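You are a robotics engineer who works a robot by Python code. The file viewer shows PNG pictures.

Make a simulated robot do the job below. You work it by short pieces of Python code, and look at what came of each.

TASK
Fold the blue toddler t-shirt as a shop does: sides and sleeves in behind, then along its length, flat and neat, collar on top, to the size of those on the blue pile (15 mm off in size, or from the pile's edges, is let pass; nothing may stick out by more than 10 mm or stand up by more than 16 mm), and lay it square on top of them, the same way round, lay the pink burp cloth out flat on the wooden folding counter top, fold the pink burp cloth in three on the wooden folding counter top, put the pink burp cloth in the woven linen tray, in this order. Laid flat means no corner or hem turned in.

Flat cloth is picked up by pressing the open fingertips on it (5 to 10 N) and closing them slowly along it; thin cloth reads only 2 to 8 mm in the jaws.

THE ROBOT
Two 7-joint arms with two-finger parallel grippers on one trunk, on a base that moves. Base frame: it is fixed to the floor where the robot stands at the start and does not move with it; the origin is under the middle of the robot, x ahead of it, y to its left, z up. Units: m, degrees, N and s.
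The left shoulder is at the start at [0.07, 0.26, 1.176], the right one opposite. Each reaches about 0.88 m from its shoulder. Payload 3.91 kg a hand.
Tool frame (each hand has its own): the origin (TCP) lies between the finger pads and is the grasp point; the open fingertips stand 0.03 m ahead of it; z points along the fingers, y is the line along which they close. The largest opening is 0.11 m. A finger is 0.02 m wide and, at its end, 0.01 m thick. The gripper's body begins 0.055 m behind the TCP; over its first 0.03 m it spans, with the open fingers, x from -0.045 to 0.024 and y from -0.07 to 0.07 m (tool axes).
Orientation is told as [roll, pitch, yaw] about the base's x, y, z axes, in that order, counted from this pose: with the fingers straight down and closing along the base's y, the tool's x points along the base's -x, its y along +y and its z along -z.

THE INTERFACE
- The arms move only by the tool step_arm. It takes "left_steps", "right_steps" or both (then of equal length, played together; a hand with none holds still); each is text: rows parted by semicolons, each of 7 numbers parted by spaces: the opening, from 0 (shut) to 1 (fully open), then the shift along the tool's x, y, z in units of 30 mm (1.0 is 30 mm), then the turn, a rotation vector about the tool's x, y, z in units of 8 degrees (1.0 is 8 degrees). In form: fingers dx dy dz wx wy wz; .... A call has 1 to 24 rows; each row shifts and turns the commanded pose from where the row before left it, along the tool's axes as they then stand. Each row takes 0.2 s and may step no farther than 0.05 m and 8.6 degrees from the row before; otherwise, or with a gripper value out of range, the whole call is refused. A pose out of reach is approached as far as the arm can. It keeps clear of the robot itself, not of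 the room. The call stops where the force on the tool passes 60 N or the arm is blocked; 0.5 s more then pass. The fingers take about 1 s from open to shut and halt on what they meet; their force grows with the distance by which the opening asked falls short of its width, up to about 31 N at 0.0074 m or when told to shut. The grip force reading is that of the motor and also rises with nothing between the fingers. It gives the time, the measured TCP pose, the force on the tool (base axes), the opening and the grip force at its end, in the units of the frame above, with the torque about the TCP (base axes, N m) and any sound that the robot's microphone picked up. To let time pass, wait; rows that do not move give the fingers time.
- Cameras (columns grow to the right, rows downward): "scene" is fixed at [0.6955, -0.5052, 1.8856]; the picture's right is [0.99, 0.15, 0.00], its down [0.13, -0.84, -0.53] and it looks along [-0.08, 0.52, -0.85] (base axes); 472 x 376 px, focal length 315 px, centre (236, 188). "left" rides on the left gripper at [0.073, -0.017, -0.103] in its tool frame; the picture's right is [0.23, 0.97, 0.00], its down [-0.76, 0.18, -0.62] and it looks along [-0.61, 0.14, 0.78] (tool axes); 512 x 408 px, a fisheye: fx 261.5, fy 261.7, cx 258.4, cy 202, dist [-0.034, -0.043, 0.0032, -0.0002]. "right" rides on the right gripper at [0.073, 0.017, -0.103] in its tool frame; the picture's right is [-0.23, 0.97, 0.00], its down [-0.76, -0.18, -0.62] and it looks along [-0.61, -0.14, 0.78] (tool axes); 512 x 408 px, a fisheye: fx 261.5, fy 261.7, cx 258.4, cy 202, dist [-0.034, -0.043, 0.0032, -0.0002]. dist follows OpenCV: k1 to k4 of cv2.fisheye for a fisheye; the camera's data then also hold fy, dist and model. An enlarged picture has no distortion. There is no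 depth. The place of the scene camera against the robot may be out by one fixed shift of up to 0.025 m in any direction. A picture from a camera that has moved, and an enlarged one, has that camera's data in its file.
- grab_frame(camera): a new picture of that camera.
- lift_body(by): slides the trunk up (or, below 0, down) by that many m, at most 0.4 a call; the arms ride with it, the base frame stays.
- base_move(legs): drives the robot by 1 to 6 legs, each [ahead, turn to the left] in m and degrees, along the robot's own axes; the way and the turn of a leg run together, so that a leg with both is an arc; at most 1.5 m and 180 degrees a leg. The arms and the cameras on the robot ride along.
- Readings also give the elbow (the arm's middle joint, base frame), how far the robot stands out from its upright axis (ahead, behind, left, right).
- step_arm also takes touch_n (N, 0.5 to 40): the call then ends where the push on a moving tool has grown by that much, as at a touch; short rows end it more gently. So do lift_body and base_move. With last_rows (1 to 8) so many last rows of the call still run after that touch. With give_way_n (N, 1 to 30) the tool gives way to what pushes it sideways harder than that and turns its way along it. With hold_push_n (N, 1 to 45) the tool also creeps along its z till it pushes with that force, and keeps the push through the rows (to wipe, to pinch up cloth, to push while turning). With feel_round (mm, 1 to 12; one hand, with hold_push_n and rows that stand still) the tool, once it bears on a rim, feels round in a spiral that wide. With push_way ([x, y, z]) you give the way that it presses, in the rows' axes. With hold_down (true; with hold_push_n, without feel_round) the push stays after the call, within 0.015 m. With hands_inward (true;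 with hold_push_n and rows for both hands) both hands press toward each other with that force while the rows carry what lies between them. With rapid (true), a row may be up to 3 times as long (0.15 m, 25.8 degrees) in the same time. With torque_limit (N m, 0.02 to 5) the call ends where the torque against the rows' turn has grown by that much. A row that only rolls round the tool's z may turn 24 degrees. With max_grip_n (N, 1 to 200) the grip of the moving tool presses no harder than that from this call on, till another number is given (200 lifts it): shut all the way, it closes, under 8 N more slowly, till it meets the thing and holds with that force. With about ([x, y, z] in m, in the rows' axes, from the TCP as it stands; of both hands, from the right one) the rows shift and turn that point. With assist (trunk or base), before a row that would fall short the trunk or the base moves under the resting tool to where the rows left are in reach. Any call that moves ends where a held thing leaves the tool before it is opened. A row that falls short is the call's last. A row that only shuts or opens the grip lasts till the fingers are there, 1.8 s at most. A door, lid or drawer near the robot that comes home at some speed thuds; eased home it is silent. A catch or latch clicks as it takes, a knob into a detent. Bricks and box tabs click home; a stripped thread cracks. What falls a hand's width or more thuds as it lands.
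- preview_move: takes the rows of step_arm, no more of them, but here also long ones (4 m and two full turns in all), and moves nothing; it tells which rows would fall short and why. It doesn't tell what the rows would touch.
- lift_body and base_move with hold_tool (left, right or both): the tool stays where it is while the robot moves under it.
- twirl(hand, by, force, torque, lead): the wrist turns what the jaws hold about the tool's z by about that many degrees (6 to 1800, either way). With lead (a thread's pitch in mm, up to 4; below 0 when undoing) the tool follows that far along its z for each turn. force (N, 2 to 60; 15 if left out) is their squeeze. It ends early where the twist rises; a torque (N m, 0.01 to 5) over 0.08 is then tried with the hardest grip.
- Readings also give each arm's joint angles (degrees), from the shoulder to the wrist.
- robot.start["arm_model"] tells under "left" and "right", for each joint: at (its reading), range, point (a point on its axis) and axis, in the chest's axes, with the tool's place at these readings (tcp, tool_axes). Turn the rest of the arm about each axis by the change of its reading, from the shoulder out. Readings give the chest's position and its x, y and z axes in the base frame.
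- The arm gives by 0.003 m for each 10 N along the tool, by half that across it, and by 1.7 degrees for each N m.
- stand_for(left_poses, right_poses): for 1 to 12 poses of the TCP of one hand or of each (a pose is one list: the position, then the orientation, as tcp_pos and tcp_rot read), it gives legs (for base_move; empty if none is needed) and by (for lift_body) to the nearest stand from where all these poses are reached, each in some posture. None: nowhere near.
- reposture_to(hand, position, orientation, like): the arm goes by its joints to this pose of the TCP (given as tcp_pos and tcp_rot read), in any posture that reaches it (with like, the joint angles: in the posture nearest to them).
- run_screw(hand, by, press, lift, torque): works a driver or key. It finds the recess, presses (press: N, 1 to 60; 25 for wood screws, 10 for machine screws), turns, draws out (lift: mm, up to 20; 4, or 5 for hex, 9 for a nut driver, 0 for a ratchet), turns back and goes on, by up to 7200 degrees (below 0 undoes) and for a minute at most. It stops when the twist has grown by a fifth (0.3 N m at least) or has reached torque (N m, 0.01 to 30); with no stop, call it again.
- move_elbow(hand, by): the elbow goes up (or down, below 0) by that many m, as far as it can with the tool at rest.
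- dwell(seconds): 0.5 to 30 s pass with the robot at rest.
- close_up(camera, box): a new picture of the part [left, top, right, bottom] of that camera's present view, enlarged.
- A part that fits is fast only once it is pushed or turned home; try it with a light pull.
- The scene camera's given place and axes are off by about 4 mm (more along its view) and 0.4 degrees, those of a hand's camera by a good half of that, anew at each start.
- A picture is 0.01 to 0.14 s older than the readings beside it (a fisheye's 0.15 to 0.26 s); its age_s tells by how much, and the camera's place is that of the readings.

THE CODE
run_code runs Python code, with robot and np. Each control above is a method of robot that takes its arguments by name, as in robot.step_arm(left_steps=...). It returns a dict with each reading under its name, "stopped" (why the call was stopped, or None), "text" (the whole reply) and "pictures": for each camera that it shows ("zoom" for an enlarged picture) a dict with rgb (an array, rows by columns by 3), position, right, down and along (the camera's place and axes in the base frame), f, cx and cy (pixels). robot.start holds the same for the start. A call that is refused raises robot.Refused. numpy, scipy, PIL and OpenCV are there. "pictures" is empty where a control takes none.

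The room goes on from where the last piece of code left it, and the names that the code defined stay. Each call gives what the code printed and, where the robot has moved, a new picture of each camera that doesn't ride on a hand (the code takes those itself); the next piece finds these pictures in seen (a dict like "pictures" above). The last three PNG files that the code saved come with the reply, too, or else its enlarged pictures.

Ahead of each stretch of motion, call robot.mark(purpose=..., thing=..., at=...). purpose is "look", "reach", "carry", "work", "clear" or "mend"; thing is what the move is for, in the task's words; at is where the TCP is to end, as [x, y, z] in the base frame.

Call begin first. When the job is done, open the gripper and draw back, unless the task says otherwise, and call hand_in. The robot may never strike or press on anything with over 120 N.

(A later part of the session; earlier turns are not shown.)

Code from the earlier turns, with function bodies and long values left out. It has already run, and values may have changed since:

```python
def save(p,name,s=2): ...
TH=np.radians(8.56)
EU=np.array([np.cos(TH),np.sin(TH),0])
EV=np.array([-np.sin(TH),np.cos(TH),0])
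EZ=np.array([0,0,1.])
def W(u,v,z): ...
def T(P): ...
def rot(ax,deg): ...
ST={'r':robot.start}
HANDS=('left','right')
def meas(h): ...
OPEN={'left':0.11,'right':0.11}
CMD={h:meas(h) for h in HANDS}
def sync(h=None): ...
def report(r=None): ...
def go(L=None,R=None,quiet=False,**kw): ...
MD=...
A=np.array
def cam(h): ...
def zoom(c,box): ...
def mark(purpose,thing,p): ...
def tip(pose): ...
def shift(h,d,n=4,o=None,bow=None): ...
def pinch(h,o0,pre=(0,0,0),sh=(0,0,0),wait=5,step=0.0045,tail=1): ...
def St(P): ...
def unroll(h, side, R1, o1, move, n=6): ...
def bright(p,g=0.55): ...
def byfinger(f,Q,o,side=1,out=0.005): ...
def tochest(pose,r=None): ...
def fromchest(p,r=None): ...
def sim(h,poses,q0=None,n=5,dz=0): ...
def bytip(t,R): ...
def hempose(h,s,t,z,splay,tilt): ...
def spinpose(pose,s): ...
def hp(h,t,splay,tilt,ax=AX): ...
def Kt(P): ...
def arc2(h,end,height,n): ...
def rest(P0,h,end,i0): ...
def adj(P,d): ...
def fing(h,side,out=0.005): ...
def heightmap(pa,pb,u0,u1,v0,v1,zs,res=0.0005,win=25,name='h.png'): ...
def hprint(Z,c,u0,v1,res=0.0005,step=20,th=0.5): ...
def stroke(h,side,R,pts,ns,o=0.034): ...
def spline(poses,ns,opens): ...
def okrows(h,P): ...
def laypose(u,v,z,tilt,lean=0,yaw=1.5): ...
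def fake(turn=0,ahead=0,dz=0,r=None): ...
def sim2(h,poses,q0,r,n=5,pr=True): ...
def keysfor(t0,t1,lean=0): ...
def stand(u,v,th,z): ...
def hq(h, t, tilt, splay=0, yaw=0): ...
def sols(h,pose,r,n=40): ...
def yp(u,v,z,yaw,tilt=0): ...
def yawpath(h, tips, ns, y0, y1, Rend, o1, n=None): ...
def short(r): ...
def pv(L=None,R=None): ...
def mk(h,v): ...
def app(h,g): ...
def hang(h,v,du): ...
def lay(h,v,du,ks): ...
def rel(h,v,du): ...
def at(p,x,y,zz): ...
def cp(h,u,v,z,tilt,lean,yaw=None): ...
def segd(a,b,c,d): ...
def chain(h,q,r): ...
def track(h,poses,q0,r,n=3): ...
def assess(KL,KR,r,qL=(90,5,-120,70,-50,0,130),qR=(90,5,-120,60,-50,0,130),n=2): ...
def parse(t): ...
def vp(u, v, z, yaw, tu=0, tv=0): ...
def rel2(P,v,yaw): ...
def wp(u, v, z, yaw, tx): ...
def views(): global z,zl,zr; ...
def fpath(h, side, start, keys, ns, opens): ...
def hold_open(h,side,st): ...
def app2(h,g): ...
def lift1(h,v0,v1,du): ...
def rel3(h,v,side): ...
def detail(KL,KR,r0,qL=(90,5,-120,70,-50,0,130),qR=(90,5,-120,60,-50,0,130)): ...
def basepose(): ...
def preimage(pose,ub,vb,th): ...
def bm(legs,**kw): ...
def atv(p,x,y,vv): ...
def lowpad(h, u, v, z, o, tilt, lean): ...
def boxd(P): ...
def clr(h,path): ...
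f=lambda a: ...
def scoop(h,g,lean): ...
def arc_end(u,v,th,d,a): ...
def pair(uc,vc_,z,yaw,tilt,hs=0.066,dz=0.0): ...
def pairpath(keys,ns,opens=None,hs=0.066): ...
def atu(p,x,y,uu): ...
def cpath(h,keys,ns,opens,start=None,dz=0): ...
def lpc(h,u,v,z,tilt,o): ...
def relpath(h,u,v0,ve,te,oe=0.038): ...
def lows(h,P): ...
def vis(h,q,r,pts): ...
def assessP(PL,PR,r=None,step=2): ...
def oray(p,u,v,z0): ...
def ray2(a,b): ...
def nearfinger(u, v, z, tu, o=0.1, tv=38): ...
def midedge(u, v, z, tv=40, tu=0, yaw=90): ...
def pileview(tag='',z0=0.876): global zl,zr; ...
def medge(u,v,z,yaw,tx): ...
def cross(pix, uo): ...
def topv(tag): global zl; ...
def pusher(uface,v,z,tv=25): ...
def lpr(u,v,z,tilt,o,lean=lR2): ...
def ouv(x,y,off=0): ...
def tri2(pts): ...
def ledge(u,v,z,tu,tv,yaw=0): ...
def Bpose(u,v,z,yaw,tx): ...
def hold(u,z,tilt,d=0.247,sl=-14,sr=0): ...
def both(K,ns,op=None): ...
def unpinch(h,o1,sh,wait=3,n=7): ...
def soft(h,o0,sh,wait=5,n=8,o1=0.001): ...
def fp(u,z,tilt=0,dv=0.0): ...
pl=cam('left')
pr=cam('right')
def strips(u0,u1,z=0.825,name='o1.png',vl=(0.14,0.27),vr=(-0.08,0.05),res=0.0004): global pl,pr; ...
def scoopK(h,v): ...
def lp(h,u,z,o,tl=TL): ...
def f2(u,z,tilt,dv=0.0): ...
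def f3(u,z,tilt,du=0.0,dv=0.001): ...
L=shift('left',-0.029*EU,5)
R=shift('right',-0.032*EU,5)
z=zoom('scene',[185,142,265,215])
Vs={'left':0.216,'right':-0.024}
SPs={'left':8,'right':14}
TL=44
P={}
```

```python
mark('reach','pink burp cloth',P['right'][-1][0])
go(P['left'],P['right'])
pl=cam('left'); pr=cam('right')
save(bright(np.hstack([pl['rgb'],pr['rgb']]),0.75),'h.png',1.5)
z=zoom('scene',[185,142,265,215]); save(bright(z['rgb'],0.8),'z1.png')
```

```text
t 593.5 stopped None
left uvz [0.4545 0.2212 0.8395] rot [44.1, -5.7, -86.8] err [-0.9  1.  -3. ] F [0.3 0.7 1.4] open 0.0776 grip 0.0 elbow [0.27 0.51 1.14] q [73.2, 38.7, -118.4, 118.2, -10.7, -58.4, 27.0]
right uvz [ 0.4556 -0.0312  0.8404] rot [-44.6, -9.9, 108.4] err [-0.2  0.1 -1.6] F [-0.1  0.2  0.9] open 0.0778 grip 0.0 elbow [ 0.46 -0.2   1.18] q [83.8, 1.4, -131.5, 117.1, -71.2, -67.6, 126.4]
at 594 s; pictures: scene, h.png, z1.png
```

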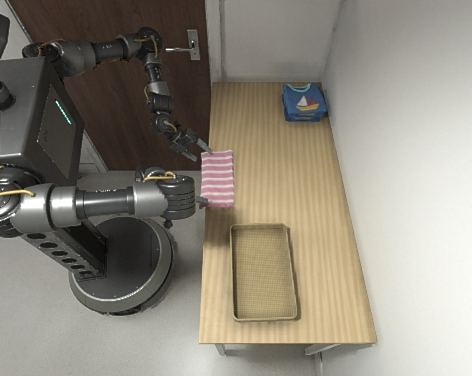

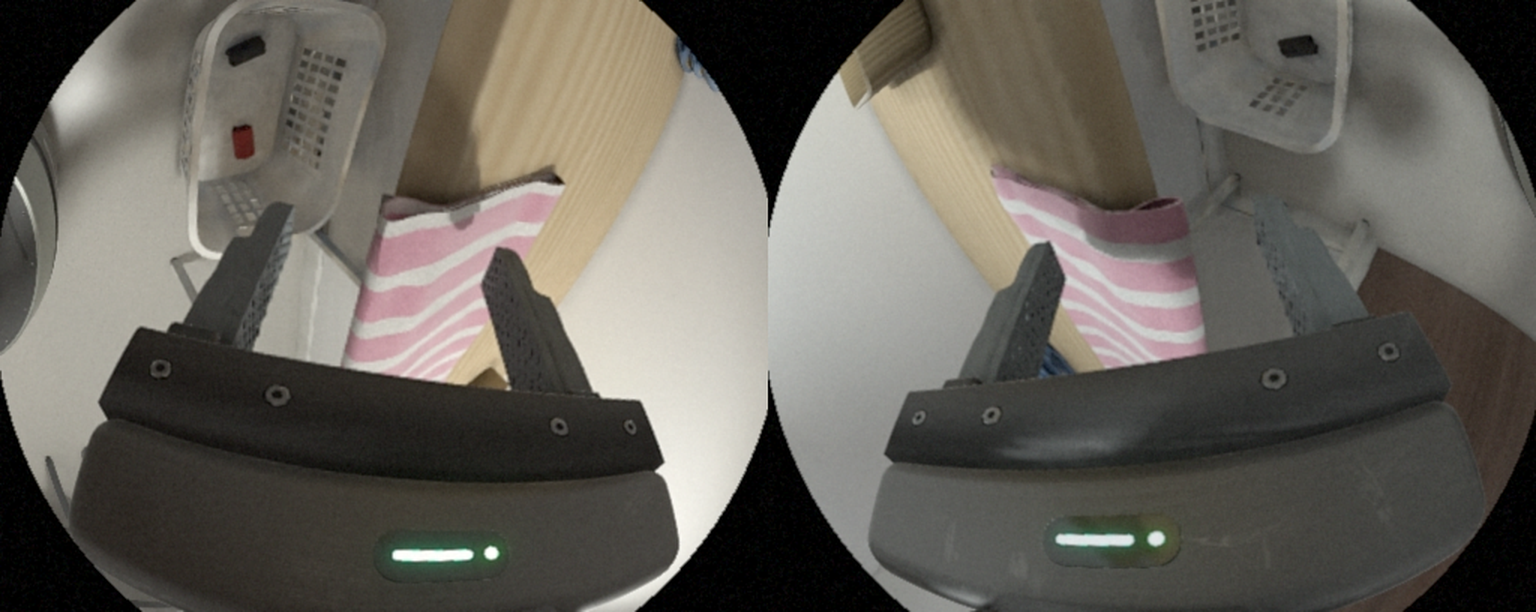

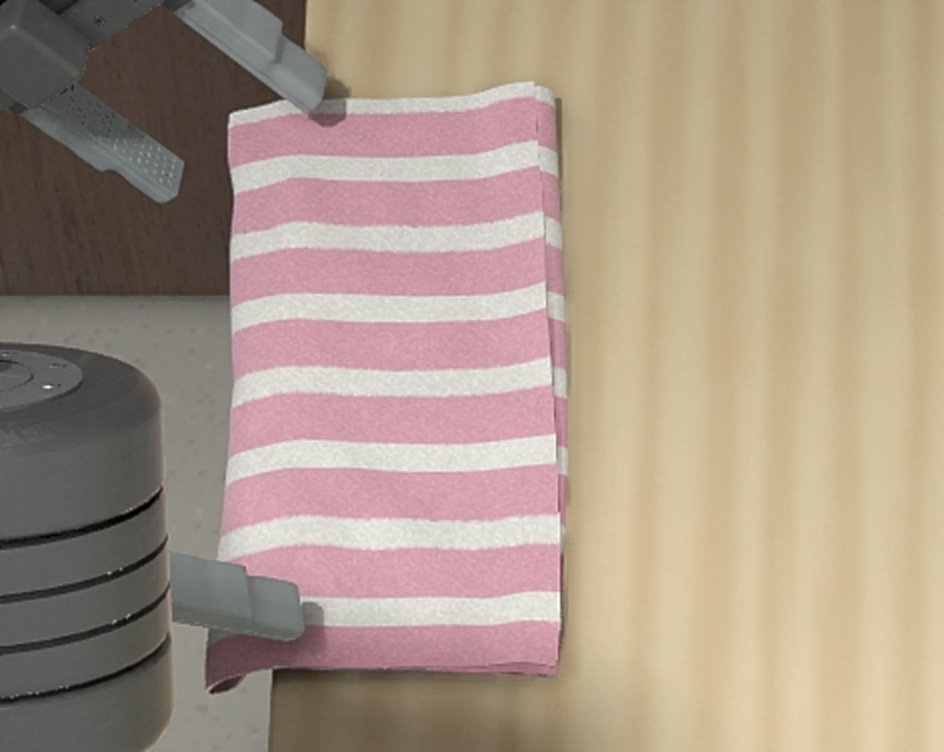

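```python
zl=zoom('left',[215,100,335,190]); zr=zoom('right',[210,95,330,185])
save(bright(zl['rgb'],0.65),'zl.png'); save(bright(zr['rgb'],0.6),'zr.png')
print(zl['rgb'].shape)
```

```text
(512, 512, 3)
at 594 s; pictures: zl.png, zr.png
```

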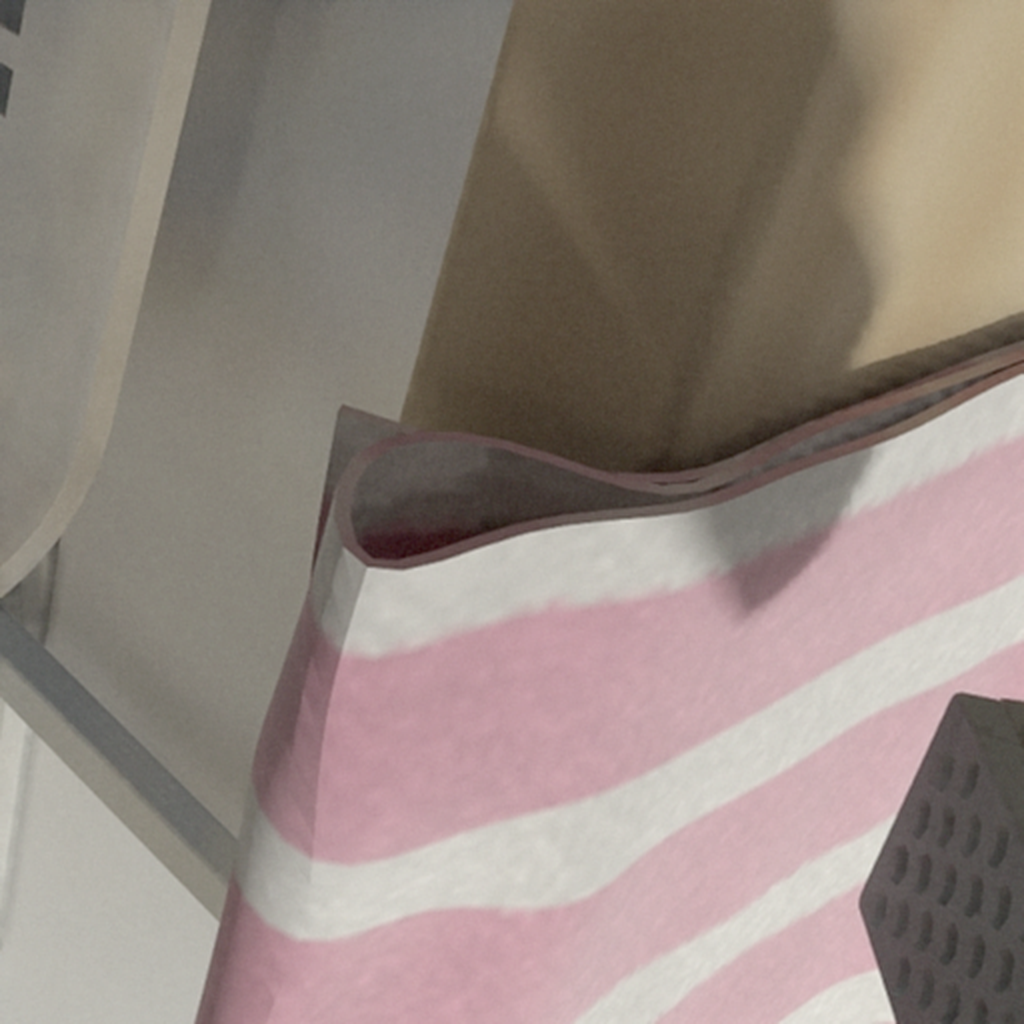

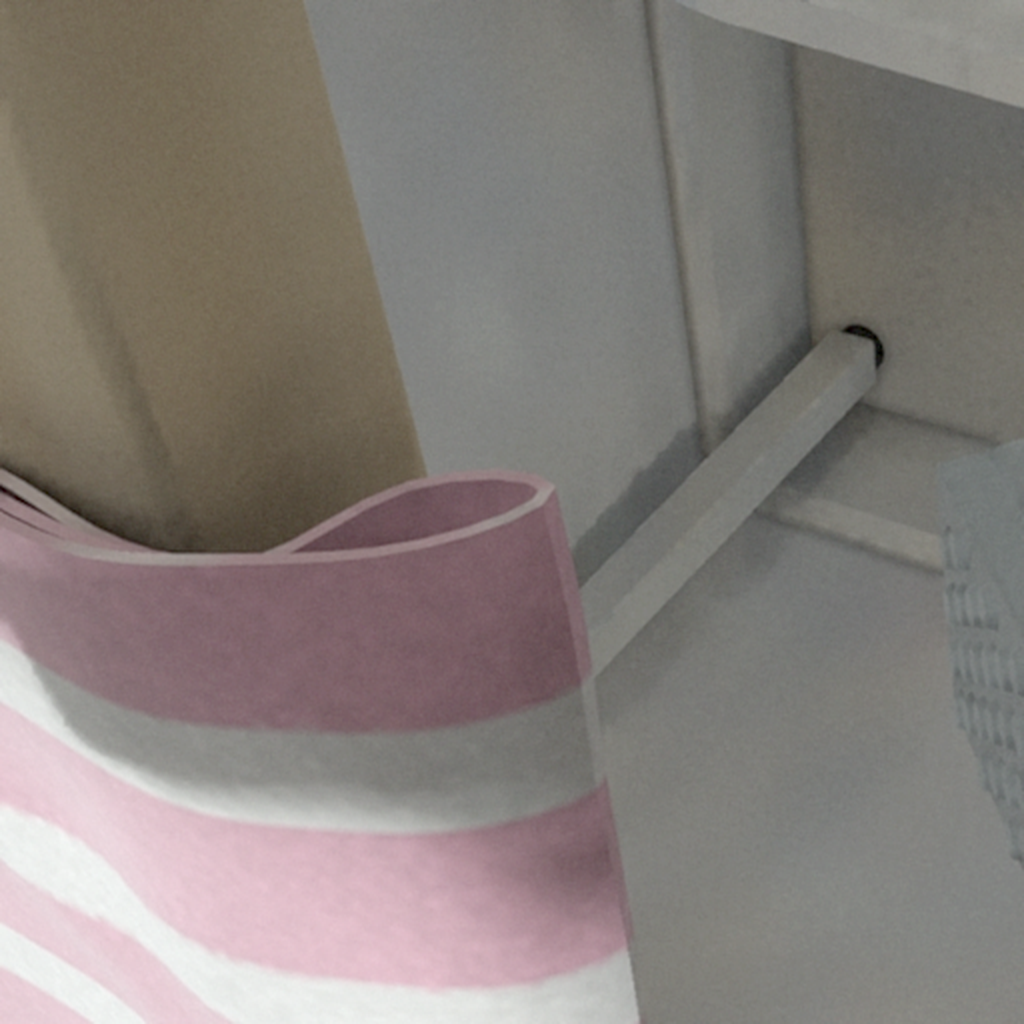

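```python
for nm,(x,y) in dict(tail=(342,405),loopend=(338,505),looplow=(420,432),looptop=(390,565),edge=(400,420),flat=(680,480)).items():
    print('L',nm,[atv(zl,x/2,y/2,vv) for vv in (0.229,0.232,0.235)])
for nm,(x,y) in dict(loopend=(552,487),looplow=(470,472),looptop=(480,525),flat=(200,552),edge=(425,475)).items():
    print('R',nm,[atv(zr,x/2,y/2,vv) for vv in (-0.031,-0.034,-0.037)])
for h,p in (('left',zl),('right',zr)): print(h,T(A(p['position'])))
```

```text
L tail [array([0.4889, 0.229 , 0.7709]), array([0.4847, 0.232 , 0.7755]), array([0.4805, 0.235 , 0.78  ])]
L loopend [array([0.4835, 0.229 , 0.7775]), array([0.4795, 0.232 , 0.7818]), array([0.4755, 0.235 , 0.7861])]
L looplow [array([0.4908, 0.229 , 0.7738]), array([0.4865, 0.232 , 0.7782]), array([0.4822, 0.235 , 0.7826])]
L looptop [array([0.4826, 0.229 , 0.7819]), array([0.4787, 0.232 , 0.7861]), array([0.4747, 0.235 , 0.7902])]
L edge [array([0.4906, 0.229 , 0.7727]), array([0.4863, 0.232 , 0.7772]), array([0.4821, 0.235 , 0.7816])]
L flat [array([0.4996, 0.229 , 0.7805]), array([0.495 , 0.232 , 0.7846]), array([0.4904, 0.235 , 0.7888])]
R loopend [array([ 0.5178, -0.031 ,  0.785 ]), array([ 0.5136, -0.034 ,  0.7882]), array([ 0.5095, -0.037 ,  0.7915])]
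R looplow [array([ 0.5224, -0.031 ,  0.7856]), array([ 0.5181, -0.034 ,  0.7888]), array([ 0.5138, -0.037 ,  0.792 ])]
R looptop [array([ 0.519 , -0.031 ,  0.7885]), array([ 0.5148, -0.034 ,  0.7916]), array([ 0.5106, -0.037 ,  0.7948])]
R flat [array([ 0.5307, -0.031 ,  0.7952]), array([ 0.5261, -0.034 ,  0.7981]), array([ 0.5215, -0.037 ,  0.801 ])]
R edge [array([ 0.5244, -0.031 ,  0.7865]), array([ 0.52  , -0.034 ,  0.7897]), array([ 0.5157, -0.037 ,  0.7929])]
left [0.37771694 0.3085645  0.89114259]
right [ 0.38560563 -0.12631306  0.88829056]
at 594 s; pictures: none, as the robot has not moved
```

```python
for nm,(x,y) in dict(tail=(342,405),loopend=(338,505),looplow=(420,432),looptop=(390,565),edge=(400,420),flat=(680,480)).items():
    print('L',nm,[atv(zl,x,y,vv) for vv in (0.229,0.232,0.235)])
for nm,(x,y) in dict(loopend=(552,487),looplow=(470,472),looptop=(480,525),flat=(200,552),edge=(425,475)).items():
    print('R',nm,[atv(zr,x,y,vv) for vv in (-0.031,-0.034,-0.037)])
```

```text
L tail [array([0.4824, 0.229 , 0.8001]), array([0.4785, 0.232 , 0.8035]), array([0.4745, 0.235 , 0.8069])]
L loopend [array([0.4733, 0.229 , 0.8099]), array([0.4697, 0.232 , 0.813 ]), array([0.4661, 0.235 , 0.816 ])]
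L looplow [array([0.4859, 0.229 , 0.8052]), array([0.4818, 0.232 , 0.8084]), array([0.4778, 0.235 , 0.8117])]
L looptop [array([0.4721, 0.229 , 0.8169]), array([0.4685, 0.232 , 0.8197]), array([0.4649, 0.235 , 0.8225])]
L edge [array([0.4855, 0.229 , 0.8034]), array([0.4815, 0.232 , 0.8067]), array([0.4774, 0.235 , 0.81  ])]
L flat [array([0.502 , 0.229 , 0.8184]), array([0.4973, 0.232 , 0.8211]), array([0.4926, 0.235 , 0.8239])]
R loopend [array([ 0.4741, -0.031 ,  0.8008]), array([ 0.4713, -0.034 ,  0.8036]), array([ 0.4686, -0.037 ,  0.8063])]
R looplow [array([ 0.4811, -0.031 ,  0.8021]), array([ 0.4781, -0.034 ,  0.8049]), array([ 0.4751, -0.037 ,  0.8076])]
R looptop [array([ 0.4764, -0.031 ,  0.8066]), array([ 0.4736, -0.034 ,  0.8092]), array([ 0.4707, -0.037 ,  0.8118])]
R flat [array([ 0.4947, -0.031 ,  0.8187]), array([ 0.4912, -0.034 ,  0.8209]), array([ 0.4878, -0.037 ,  0.8231])]
R edge [array([ 0.4841, -0.031 ,  0.8039]), array([ 0.481 , -0.034 ,  0.8066]), array([ 0.4779, -0.037 ,  0.8092])]
at 594 s; pictures: none, as the robot has not moved
```

```python
P={}
for h in HANDS:
    K=[CMD[h],lp(h,0.464,0.780,0.088),lp(h,0.4875,0.778,0.090),lp(h,0.4925,0.790,0.078),lp(h,0.4925,0.809,0.054)]
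    P[h]=spline(K,[2,3,2,3],[0.078,0.088,0.090,0.078,0.054])
    # lower-pad tip corners and upper-pad tip corners
    for p,R,o in P[h]:
        n=np.sign(R[2,1])
        lo=A([T(p+R@A([x,-n*(o/2),0.03])) for x in(-0.01,0.01)]); up=A([T(p+R@A([x,n*(o/2),0.03])) for x in(-0.01,0.01)])
        print(h,np.round([lo[:,0].max(),lo[:,2].mean(),up[:,0].mean(),up[:,2].min(),o],4))
print(pv(P['left'],P['right']))
```

```text
left [0.4552 0.7862 0.515  0.8438 0.0844]
left [0.465  0.78   0.5273 0.8401 0.088 ]
left [0.4747 0.7789 0.5378 0.8398 0.0891]
left [0.484  0.7782 0.5476 0.8396 0.0898]
left [0.4885 0.778  0.5522 0.8395 0.09  ]
left [0.4905 0.7825 0.5512 0.841  0.0857]
left [0.4935 0.79   0.5486 0.8432 0.078 ]
left [0.4941 0.7966 0.544  0.8448 0.0708]
left [0.4931 0.8034 0.5373 0.846  0.0628]
left [0.4935 0.809  0.5313 0.8455 0.054 ]
right [0.4559 0.7862 0.515  0.8431 0.0844]
right [0.4657 0.78   0.5273 0.8394 0.088 ]
right [0.4754 0.7789 0.5378 0.839  0.0891]
right [0.4847 0.7782 0.5476 0.8388 0.0898]
right [0.4892 0.778  0.5522 0.8388 0.09  ]
right [0.4912 0.7825 0.5512 0.8403 0.0857]
right [0.4942 0.79   0.5486 0.8424 0.078 ]
right [0.4948 0.7966 0.544  0.8441 0.0708]
right [0.4938 0.8034 0.5373 0.8453 0.0628]
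right [0.4942 0.809  0.5313 0.8448 0.054 ]
OK
at 594 s; pictures: scene
```

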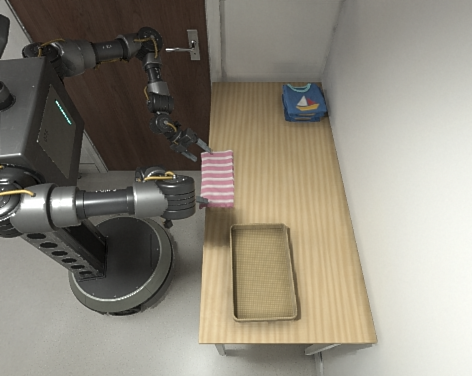

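```python
P={}
for h in HANDS:
    K=[CMD[h],lp(h,0.464,0.780,0.088),lp(h,0.487,0.778,0.090),lp(h,0.4915,0.790,0.078),lp(h,0.4918,0.809,0.054)]
    P[h]=spline(K,[2,3,2,3],[0.078,0.088,0.090,0.078,0.054])
mark('reach','pink burp cloth',P['right'][-1][0])
go(P['left'],P['right'])
zl=zoom('left',[185,100,345,240]); zr=zoom('right',[195,100,355,240])
save(bright(zl['rgb'],0.65),'zl.png'); save(bright(zr['rgb'],0.6),'zr.png')
z=zoom('scene',[185,142,265,215]); save(bright(z['rgb'],0.8),'z1.png')
```

```text
t 595.9 stopped None
left uvz [0.4902 0.2205 0.8465] rot [44.1, -5.8, -86.9] err [-0.4  0.3 -2.6] F [0.3 0.5 1.4] open 0.0545 grip 0.1 elbow [0.28 0.5  1.15] q [75.2, 36.7, -115.7, 113.0, -17.1, -53.3, 31.7]
right uvz [ 0.4912 -0.0316  0.8474] rot [-44.7, -10.0, 108.3] err [ 0.2 -0.3 -1.3] F [-0.3  0.1  0.7] open 0.0542 grip 0.1 elbow [ 0.46 -0.27  1.17] q [81.6, 12.8, -122.8, 113.9, -55.1, -66.4, 96.7]
at 596 s; pictures: scene, zl.png, zr.png, z1.png
```

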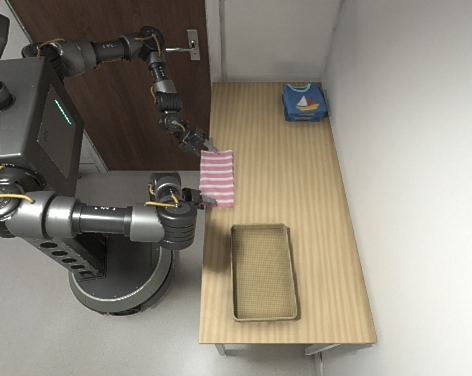

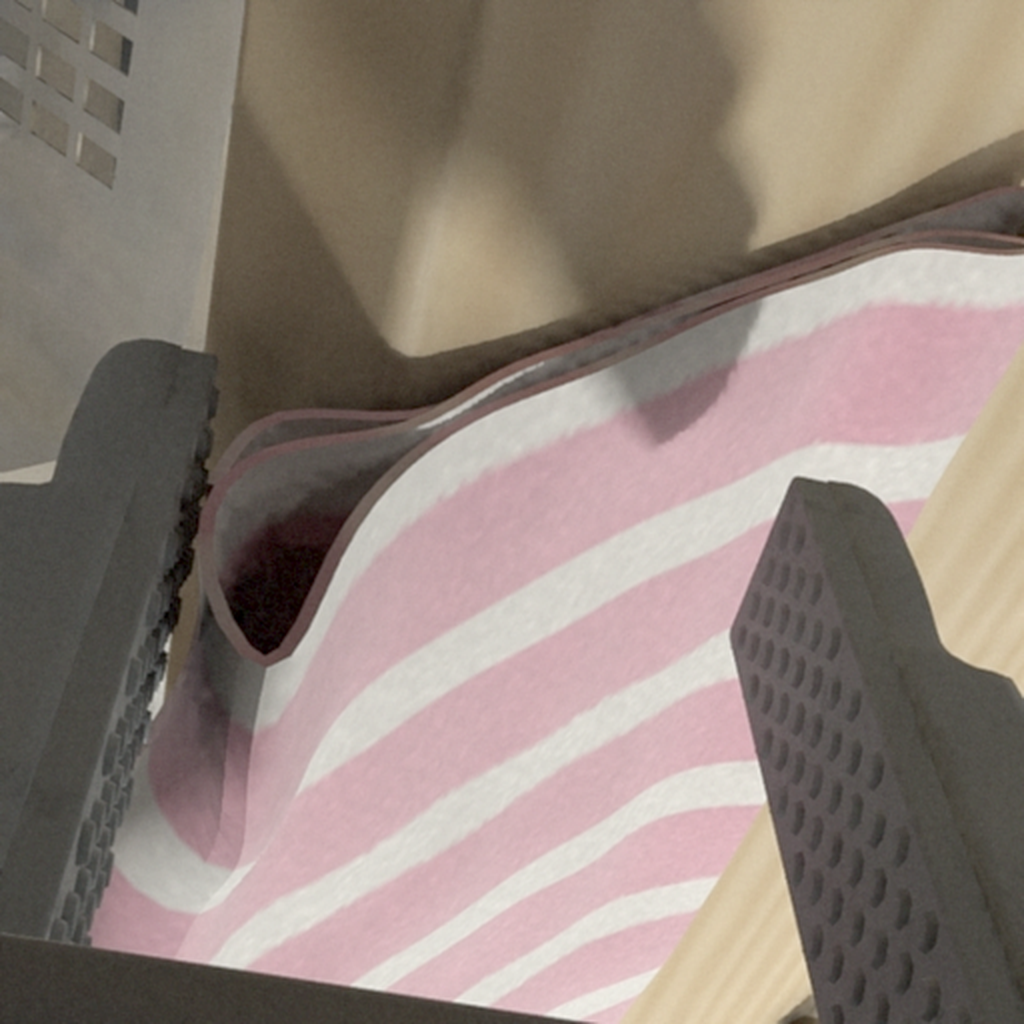

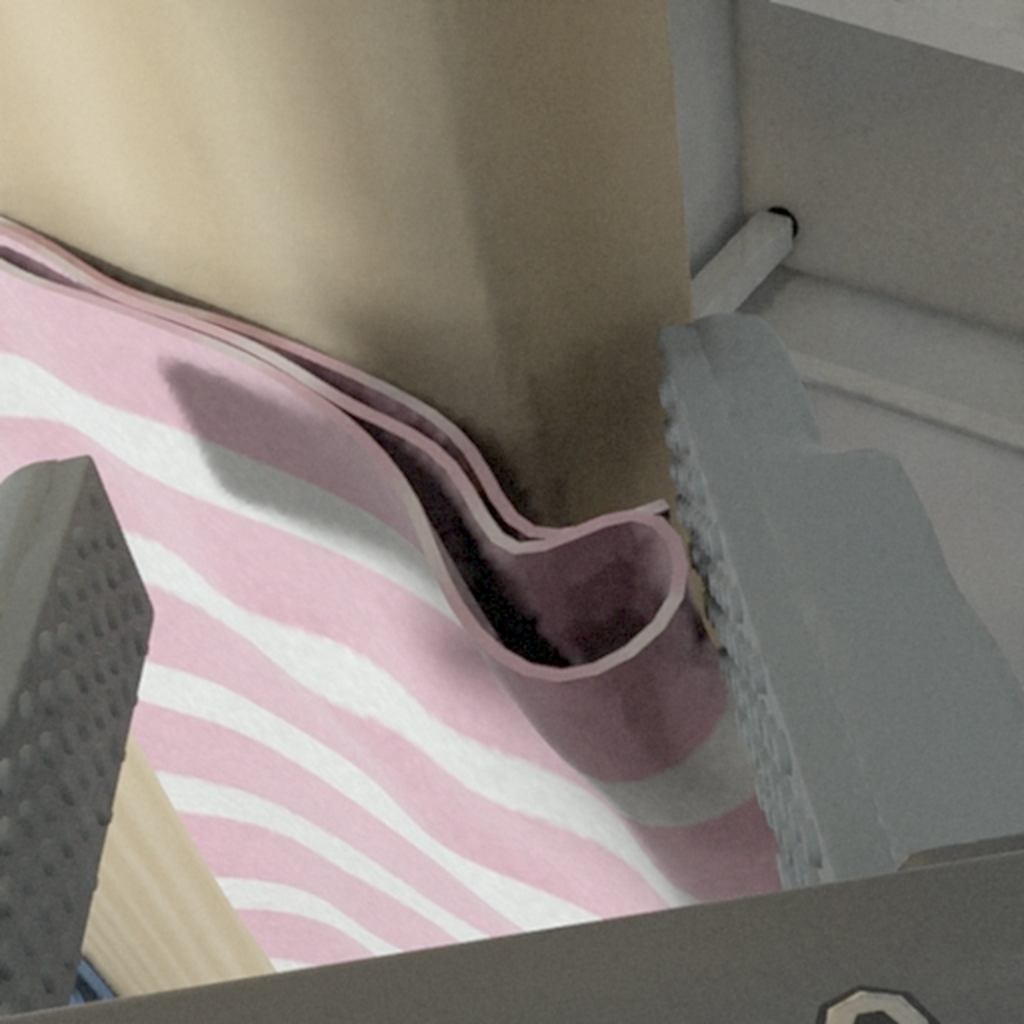

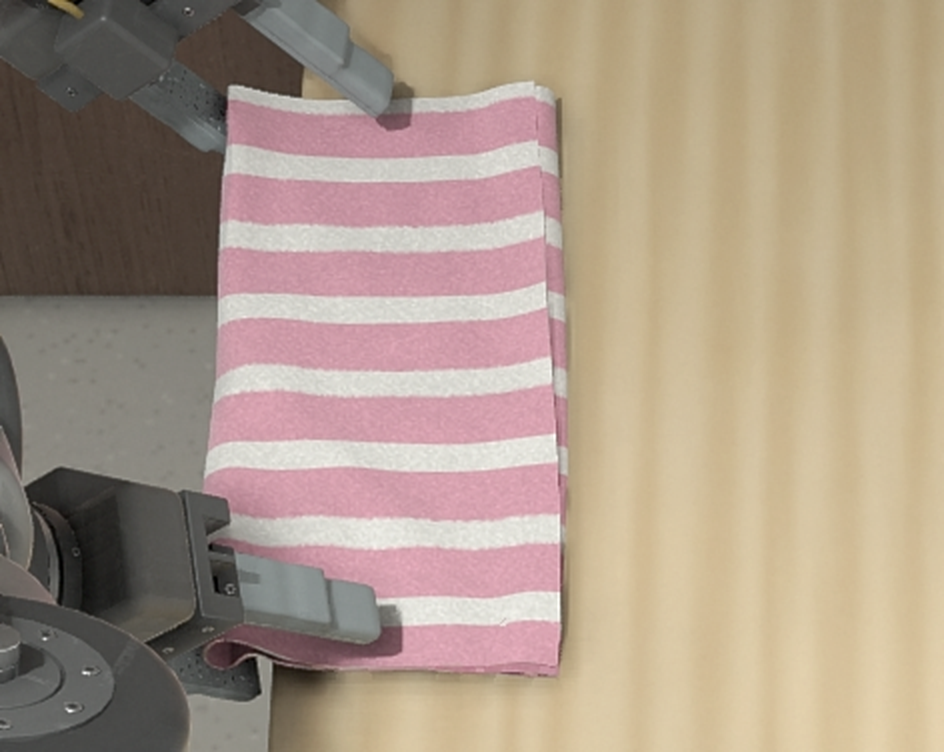

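```python
for nm,(x,y) in dict(tail=(667,506),loopend=(682,560),hump=(530,535),looptop=(560,672),foot=(420,410),flat=(230,322)).items():
    print('R',nm,[atv(zr,x,y,vv) for vv in (-0.031,-0.034,-0.037)])
for nm,(x,y) in dict(tail=(205,540),loopend=(265,660),bend=(280,412),flat=(430,408),flat2=(560,350)).items():
    print('L',nm,[atv(zl,x,y,vv) for vv in (0.229,0.232,0.235)])
for h in HANDS:
    p,R=meas(h); o=ST['r'][h+'_opening']; n=np.sign(R[2,1])
    print(h,np.round([T(p+R@A([x,-n*o/2,zz])) for x in(-0.01,0.01) for zz in (0.03,0.0)],4))
```

```text
R tail [array([ 0.4807, -0.031 ,  0.8213]), array([ 0.4788, -0.034 ,  0.8236]), array([ 0.477 , -0.037 ,  0.8259])]
R loopend [array([ 0.476 , -0.031 ,  0.8259]), array([ 0.4743, -0.034 ,  0.8281]), array([ 0.4726, -0.037 ,  0.8302])]
R hump [array([ 0.4893, -0.031 ,  0.8298]), array([ 0.4872, -0.034 ,  0.8319]), array([ 0.485 , -0.037 ,  0.8339])]
R looptop [array([ 0.4777, -0.031 ,  0.8409]), array([ 0.4759, -0.034 ,  0.8426]), array([ 0.4741, -0.037 ,  0.8443])]
R foot [array([ 0.5091, -0.031 ,  0.8218]), array([ 0.5063, -0.034 ,  0.8241]), array([ 0.5035, -0.037 ,  0.8264])]
R flat [array([ 0.5373, -0.031 ,  0.8205]), array([ 0.5337, -0.034 ,  0.8229]), array([ 0.53  , -0.037 ,  0.8252])]
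L tail [array([0.473 , 0.229 , 0.8282]), array([0.4707, 0.232 , 0.8308]), array([0.4685, 0.235 , 0.8335])]
L loopend [array([0.4692, 0.229 , 0.841 ]), array([0.4671, 0.232 , 0.8432]), array([0.465 , 0.235 , 0.8454])]
L bend [array([0.4885, 0.229 , 0.8174]), array([0.4857, 0.232 , 0.8204]), array([0.4829, 0.235 , 0.8235])]
L flat [array([0.5017, 0.229 , 0.8226]), array([0.4984, 0.232 , 0.8254]), array([0.495 , 0.235 , 0.8283])]
L flat2 [array([0.5206, 0.229 , 0.8208]), array([0.5166, 0.232 , 0.8237]), array([0.5125, 0.235 , 0.8266])]
left [[0.4901 0.2064 0.8072]
 [0.4696 0.2105 0.8286]
 [0.492  0.2262 0.8052]
 [0.4715 0.2304 0.8266]]
right [[ 0.4901 -0.0146  0.8094]
 [ 0.47   -0.0219  0.8304]
 [ 0.4935 -0.034   0.8059]
 [ 0.4733 -0.0413  0.8269]]
at 596 s; pictures: none, as the robot has not moved
```

```python
KL=[CMD['left'],lp('left',0.4930,0.820,0.038),lp('left',0.4960,0.8275,0.018),hq('left',(0.4990,Vs['left'],0.831),TL,SPs['left'])]
KR=[CMD['right'],lp('right',0.4895,0.820,0.040),lp('right',0.4920,0.8275,0.020),hq('right',(0.4955,Vs['right'],0.831),TL,SPs['right'])]
L=spline(KL,[2,2,3],[0.054,0.038,0.018,0.0]); R=spline(KR,[2,2,3],[0.054,0.040,0.020,0.0])
L+= [L[-1]]*2; R+=[R[-1]]*2
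mark('reach','pink burp cloth',R[-1][0])
go(L,R)
zl=zoom('left',[205,90,365,230]); zr=zoom('right',[165,90,325,230])
save(bright(zl['rgb'],0.65),'zl.png'); save(bright(zr['rgb'],0.6),'zr.png')
z=zoom('scene',[185,142,265,215]); save(bright(z['rgb'],0.8),'z1.png')
```

```text
t 597.8 stopped None
left uvz [0.4777 0.221  0.8508] rot [44.2, -5.8, -86.8] err [-0.7  0.8 -1.6] F [0.6 0.2 3. ] open 0.0043 grip 10.7 elbow [0.28 0.5  1.15] q [74.9, 37.8, -115.7, 115.7, -16.9, -55.3, 31.4]
right uvz [ 0.4753 -0.0312  0.8512] rot [-44.6, -10.0, 108.4] err [-0.   0.1 -0.7] F [-0.2  0.2  0.7] open 0.0041 grip 4.6 elbow [ 0.46 -0.26  1.16] q [79.6, 11.4, -119.8, 116.0, -66.7, -68.2, 106.3]
at 598 s; pictures: scene, zl.png, zr.png, z1.png
```

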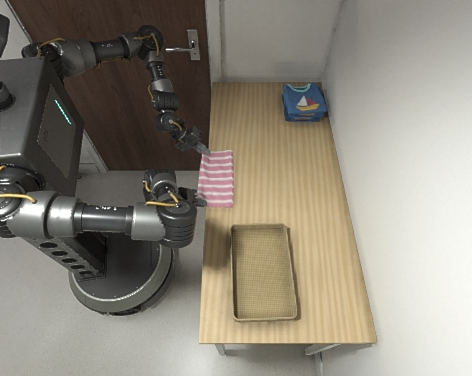

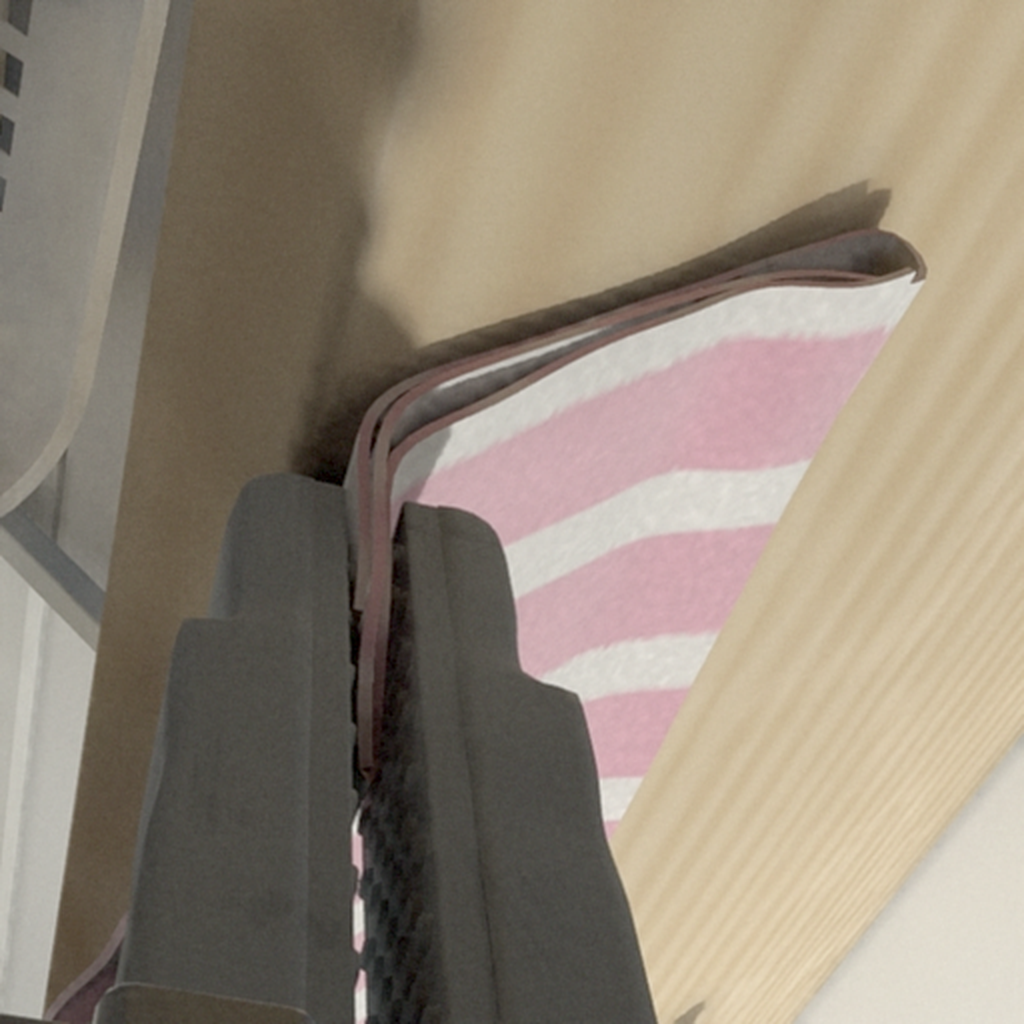

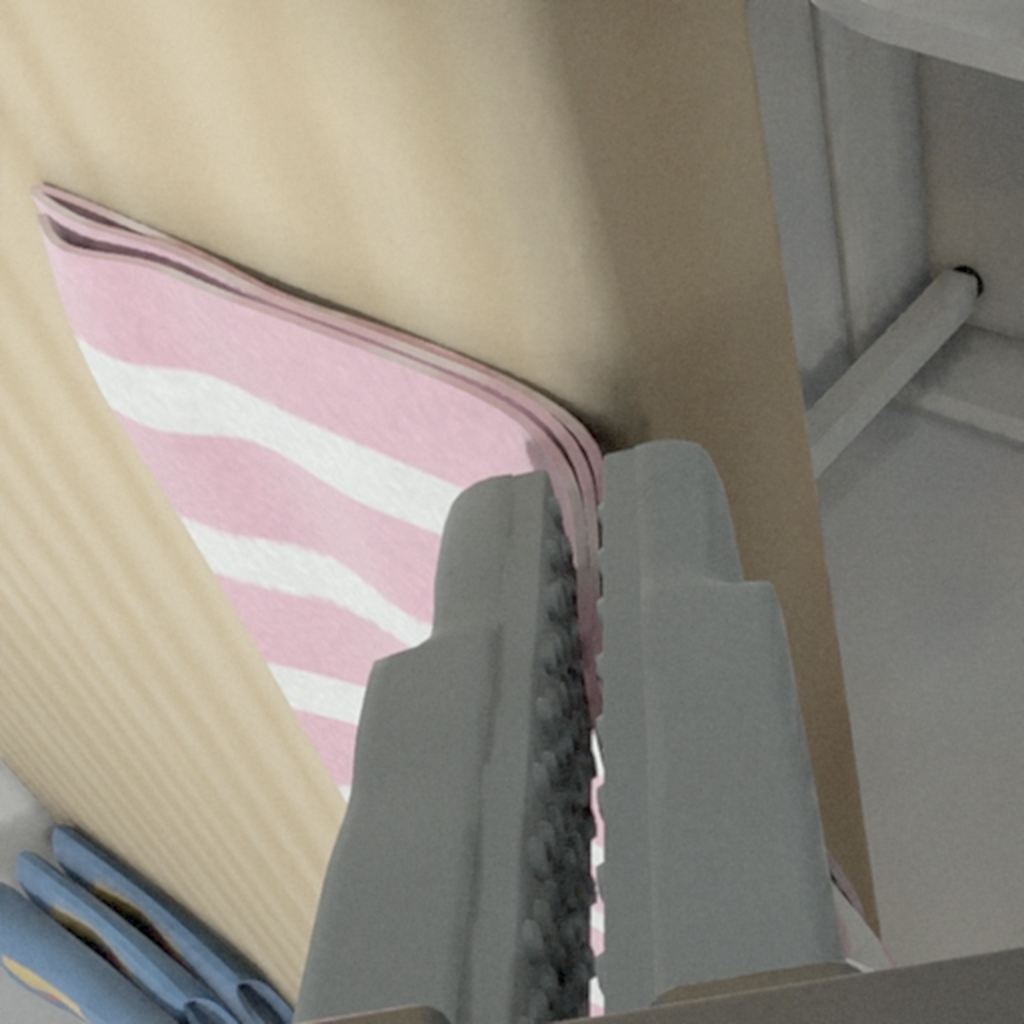

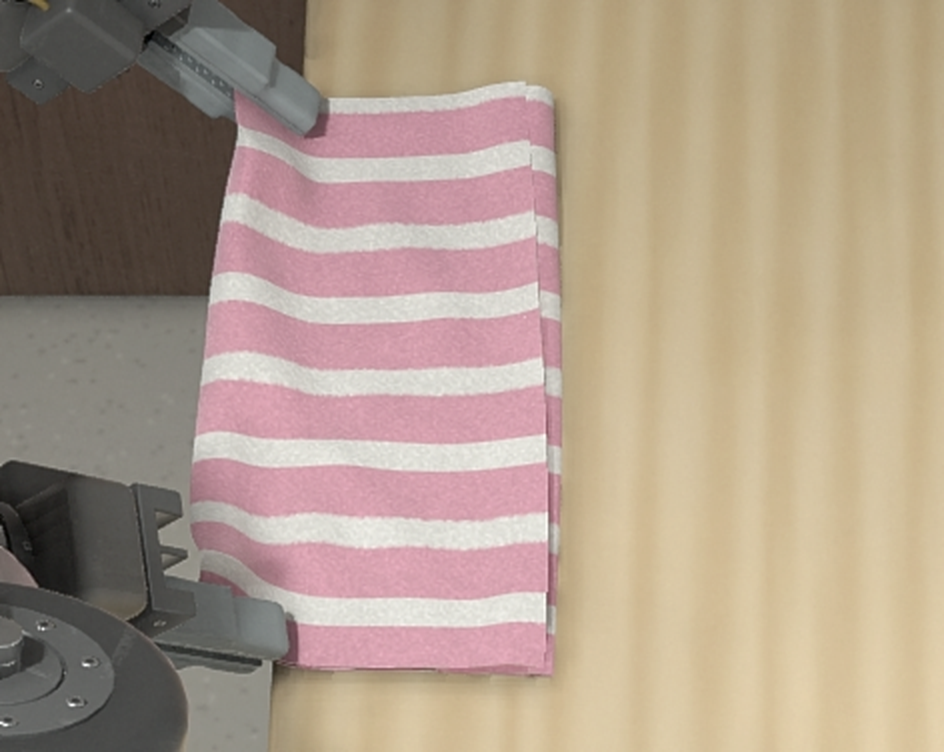

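```python
def g2(u,vc,z,tilt,yaw=0.0,du=0.0018,half=0.120):
    # both hands about a common centre; yaw turns the pair
    out=[]
    for h,s in(('left',1),('right',-1)):
        d=rot(EZ,yaw)@(s*half*EV+s*du*EU); t=T(W(u,vc,z)+d)
        out.append(hq(h,t,tilt,SPs[h],yaw))
    return tuple(out)
for h,p in zip(HANDS,g2(0.49725,0.096,0.831,44)): print(np.round(T(p[0]-CMD[h][0]),4))
VC=-0.289; YT=1.9
lay=[g2(0.745,VC,0.995,34,YT),g2(0.765,VC,0.94,34,YT),g2(0.725,VC,0.885,37,YT),g2(0.670,VC,0.840,40,YT)]
r=ST['r']; b=r['robot x, y, heading']; b0=T(A([b[0],b[1],0])); th0=b[2]-np.degrees(TH); print(b0,th0)
for d,a in [(0.2,-33),(0.22,-33),(0.22,-40),(0.24,-40),(0.25,-48),(0.2,-40),(0.24,-28)]:
    ub,vb,th=arc_end(b0[0],b0[1],th0,d,a)
    pre=[preimage(p,ub,vb,th) for p in lay[0]]
    K0=[tuple(CMD[h] for h in HANDS),g2(0.53,0.096,0.91,38),g2(0.55,0.096,0.96,34,3),tuple(pre)]
    s1,a1,b1=assess([k[0] for k in K0],[k[1] for k in K0],r,r['left_joint angles'],r['right_joint angles'],n=3)
    r2=stand(ub,vb,th,1.241)
    s2,a2,b2=assess([k[0] for k in lay],[k[1] for k in lay],r2,a1[-1][0],b1[-1][0],n=2)
    print((d,a),np.round([ub,vb,th],3),'pre',np.round(T(tip(pre[0])),2),np.round(T(tip(pre[1])),2))
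    print('   ',{k:float(v) for k,v in s1.items()}); print('   ',{k:float(v) for k,v in s2.items()},np.round(a2[-1][0]),np.round(b2[-1][0]))
```

```text
[ 0.0001 -0.      0.    ]
[-0.  0.  0.]
[-0.01616279 -0.01668006  0.        ] 8.44
(0.2, -33) [  0.179  -0.044 -24.56 ] pre [0.52 0.19 0.99] [ 0.66 -0.01  1.  ]
    {'eL': 0.0, 'eR': 0.0001, 'mL': 17.0, 'mR': 16.0, 'd': 0.179, 'wall': 0.114}
    {'eL': 0.0001, 'eR': 0.0, 'mL': 7.0, 'mR': 40.0, 'd': 0.187, 'wall': 0.26} [  95.  -16. -140.  112.  -75.  -38.  159.] [  73.   38. -101.   99.  -26.  -19.   13.]
(0.22, -33) [  0.199  -0.047 -24.56 ] pre [0.51 0.18 0.99] [ 0.64 -0.02  1.  ]
    {'eL': 0.0, 'eR': 0.0001, 'mL': 17.0, 'mR': 16.0, 'd': 0.179, 'wall': 0.114}
    {'eL': 0.0001, 'eR': 0.0, 'mL': 4.0, 'mR': 40.0, 'd': 0.187, 'wall': 0.26} [  95.  -19. -140.  114.  -77.  -37.  165.] [  72.   41. -102.  103.  -25.  -22.   13.]
(0.22, -40) [  0.195  -0.06  -31.56 ] pre [0.47 0.25 0.99] [0.63 0.07 1.  ]
    {'eL': 0.0, 'eR': 0.0001, 'mL': 16.0, 'mR': 16.0, 'd': 0.175, 'wall': 0.114}
    {'eL': 0.0091, 'eR': 0.0, 'mL': 0.0, 'mR': 38.0, 'd': 0.182, 'wall': 0.26} [  92.  -10. -139.  121.  -84.  -39.  172.] [  74.   29. -102.   96.  -27.  -19.   13.]
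(0.24, -40) [  0.214  -0.064 -31.56 ] pre [0.46 0.24 0.99] [0.61 0.06 1.  ]
    {'eL': 0.0001, 'eR': 0.0001, 'mL': 13.0, 'mR': 16.0, 'd': 0.175, 'wall': 0.114}
    {'eL': 0.02, 'eR': 0.0, 'mL': 0.0, 'mR': 40.0, 'd': 0.177, 'wall': 0.253} [  92.  -11. -138.  122.  -84.  -38.  172.] [  73.   31. -102.  100.  -27.  -22.   13.]
(0.25, -48) [  0.218  -0.082 -39.56 ] pre [0.4  0.32 0.99] [0.58 0.16 0.99]
    {'eL': 0.0001, 'eR': 0.0001, 'mL': 1.0, 'mR': 16.0, 'd': 0.17, 'wall': 0.114}
    {'eL': 0.05, 'eR': 0.0, 'mL': 0.0, 'mR': 28.0, 'd': 0.168, 'wall': 0.228} [  96.   -5. -147.  129.  -72.  -40.  172.] [  74.   20. -103.   94.  -28.  -19.   13.]
(0.2, -40) [  0.176  -0.056 -31.56 ] pre [0.49 0.26 0.99] [0.65 0.08 1.  ]
    {'eL': 0.0, 'eR': 0.0001, 'mL': 16.0, 'mR': 16.0, 'd': 0.175, 'wall': 0.114}
    {'eL': 0.0001, 'eR': 0.0, 'mL': 0.0, 'mR': 35.0, 'd': 0.187, 'wall': 0.26} [  92.   -9. -140.  119.  -84.  -41.  171.] [  74.   27. -102.   91.  -27.  -16.   12.]
(0.24, -28) [  0.22  -0.04 -19.56] pre [0.51 0.11 0.99] [ 0.62 -0.1   1.  ]
    {'eL': 0.0, 'eR': 0.0001, 'mL': 17.0, 'mR': 16.0, 'd': 0.181, 'wall': 0.114}
    {'eL': 0.0001, 'eR': 0.0, 'mL': 0.0, 'mR': 33.0, 'd': 0.187, 'wall': 0.26} [  91.  -21. -133.  109.  -84.  -38.  160.] [  70.   51. -101.  111.  -23.  -25.   11.]
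at 598 s; pictures: none, as the robot has not moved
```

```python
full=lay+[g2(0.645,VC,0.885,38,YT),g2(0.61,VC,0.96,32,YT)]
res=[]
for d in (0.08,0.11,0.14,0.17):
  for a in (-26,-31,-36,-42):
    ub,vb,th=arc_end(b0[0],b0[1],th0,d,a)
    pre=[preimage(p,ub,vb,th) for p in lay[0]]
    K0=[tuple(CMD[h] for h in HANDS),g2(0.53,0.096,0.91,38),g2(0.55,0.096,0.96,34,3),tuple(pre)]
    s1,a1,b1=assess([k[0] for k in K0],[k[1] for k in K0],r,r['left_joint angles'],r['right_joint angles'],n=2)
    r2=stand(ub,vb,th,1.241)
    s2,a2,b2=assess([k[0] for k in full],[k[1] for k in full],r2,a1[-1][0],b1[-1][0],n=2)
    print((d,a),np.round([ub,vb,th],3),[float(v) for v in s1.values()],[float(v) for v in s2.values()],np.round(a2[6][0]),np.round(b2[2][0]))
print(MD['left'][5])
```

```text
(0.08, -26) [  0.063  -0.023 -17.56 ] [0.0, 0.0001, 17.0, 16.0, 0.181, 0.116] [0.0, 0.0, 15.0, 34.0, 0.187, 0.261] [  84.   -0. -115.   84.  -66.  -44.  102.] [  89.   18. -107.   49.  -39.   15.   17.]
(0.08, -31) [  0.062  -0.026 -22.56 ] [0.0, 0.0001, 17.0, 16.0, 0.178, 0.116] [0.0, 0.0, 15.0, 29.0, 0.187, 0.261] [  86.    4. -120.   91.  -68.  -44.  111.] [  89.    6. -111.   35.  -38.   23.   16.]
(0.08, -36) [  0.061  -0.03  -27.56 ] [0.0, 0.0001, 17.0, 16.0, 0.175, 0.116] [0.0, 0.0001, 14.0, 14.0, 0.187, 0.261] [  89.    8. -124.   97.  -69.  -44.  120.] [  87.   -8. -133.   19.  -22.   40.   33.]
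(0.08, -42) [  0.06   -0.034 -33.56 ] [0.0, 0.0001, 16.0, 9.0, 0.171, 0.116] [0.0001, 0.0244, 13.0, 0.0, 0.179, 0.266] [  91.   13. -129.  104.  -70.  -45.  129.] [  81.  -19. -147.    2.   -8.   52.   49.]
(0.11, -26) [  0.093  -0.025 -17.56 ] [0.0, 0.0001, 17.0, 16.0, 0.181, 0.116] [0.0, 0.0, 14.0, 34.0, 0.187, 0.26] [  86.   -4. -121.   89.  -69.  -43.  114.] [  90.   24. -105.   62.  -39.    8.   20.]
(0.11, -31) [  0.092  -0.03  -22.56 ] [0.0, 0.0001, 17.0, 16.0, 0.178, 0.116] [0.0, 0.0, 14.0, 34.0, 0.187, 0.26] [  89.   -0. -126.   96.  -70.  -42.  123.] [  89.   14. -106.   52.  -39.   13.   18.]
(0.11, -36) [  0.091  -0.035 -27.56 ] [0.0, 0.0001, 17.0, 16.0, 0.175, 0.116] [0.0001, 0.0, 13.0, 26.0, 0.187, 0.261] [  91.    3. -130.  102.  -71.  -43.  131.] [  89.    3. -110.   40.  -38.   20.   17.]
(0.11, -42) [  0.089  -0.04  -33.56 ] [0.0, 0.0001, 16.0, 16.0, 0.171, 0.116] [0.0001, 0.0001, 11.0, 10.0, 0.187, 0.261] [  93.    8. -134.  109.  -73.  -44.  141.] [  88.  -13. -133.   21.  -22.   39.   33.]
(0.14, -26) [  0.122  -0.028 -17.56 ] [0.0, 0.0001, 17.0, 16.0, 0.181, 0.116] [0.0001, 0.0, 11.0, 33.0, 0.187, 0.26] [  89.   -8. -125.   94.  -71.  -41.  125.] [  90.   29. -104.   72.  -40.    3.   22.]
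(0.14, -31) [  0.121  -0.034 -22.56 ] [0.0, 0.0001, 17.0, 16.0, 0.178, 0.116] [0.0001, 0.0, 12.0, 34.0, 0.187, 0.26] [  91.   -5. -130.  101.  -72.  -41.  134.] [  90.   20. -105.   65.  -40.    7.   21.]
(0.14, -36) [  0.12  -0.04 -27.56] [0.0, 0.0001, 17.0, 16.0, 0.175, 0.116] [0.0001, 0.0, 11.0, 33.0, 0.187, 0.26] [  93.   -2. -134.  107.  -73.  -42.  143.] [  89.   10. -106.   55.  -39.   11.   19.]
(0.14, -42) [  0.117  -0.046 -33.56 ] [0.0, 0.0001, 16.0, 16.0, 0.171, 0.116] [0.0002, 0.0, 8.0, 20.0, 0.186, 0.261] [  94.    2. -138.  113.  -76.  -43.  152.] [  89.   -3. -110.   40.  -39.   19.   17.]
(0.17, -26) [  0.152  -0.03  -17.56 ] [0.0, 0.0001, 17.0, 16.0, 0.181, 0.116] [0.0001, 0.0, 7.0, 28.0, 0.187, 0.26] [  91.  -13. -129.   99.  -74.  -40.  135.] [  90.   34. -104.   81.  -40.   -1.   25.]
(0.17, -31) [  0.15   -0.037 -22.56 ] [0.0, 0.0001, 17.0, 16.0, 0.178, 0.116] [0.0001, 0.0, 10.0, 32.0, 0.187, 0.26] [  93.  -10. -134.  105.  -74.  -40.  145.] [  90.   24. -104.   75.  -40.    2.   24.]
(0.17, -36) [  0.149  -0.044 -27.56 ] [0.0, 0.0001, 17.0, 16.0, 0.175, 0.116] [0.0002, 0.0, 9.0, 34.0, 0.186, 0.26] [  94.   -8. -138.  111.  -75.  -41.  153.] [  90.   15. -105.   67.  -40.    5.   22.]
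(0.17, -42) [  0.146  -0.053 -33.56 ] [0.0, 0.0001, 15.0, 16.0, 0.171, 0.116] [0.0001, 0.0, 1.0, 27.0, 0.186, 0.261] [  95.   -5. -144.  118.  -76.  -42.  164.] [  89.    4. -106.   55.  -40.   11.   19.]
[[ -66.  170.]
 [ -23.  147.]
 [-147.  147.]
 [   2.  144.]
 [ -84.   84.]
 [-115.  115.]
 [-172.  172.]]
at 598 s; pictures: none, as the robot has not moved
```

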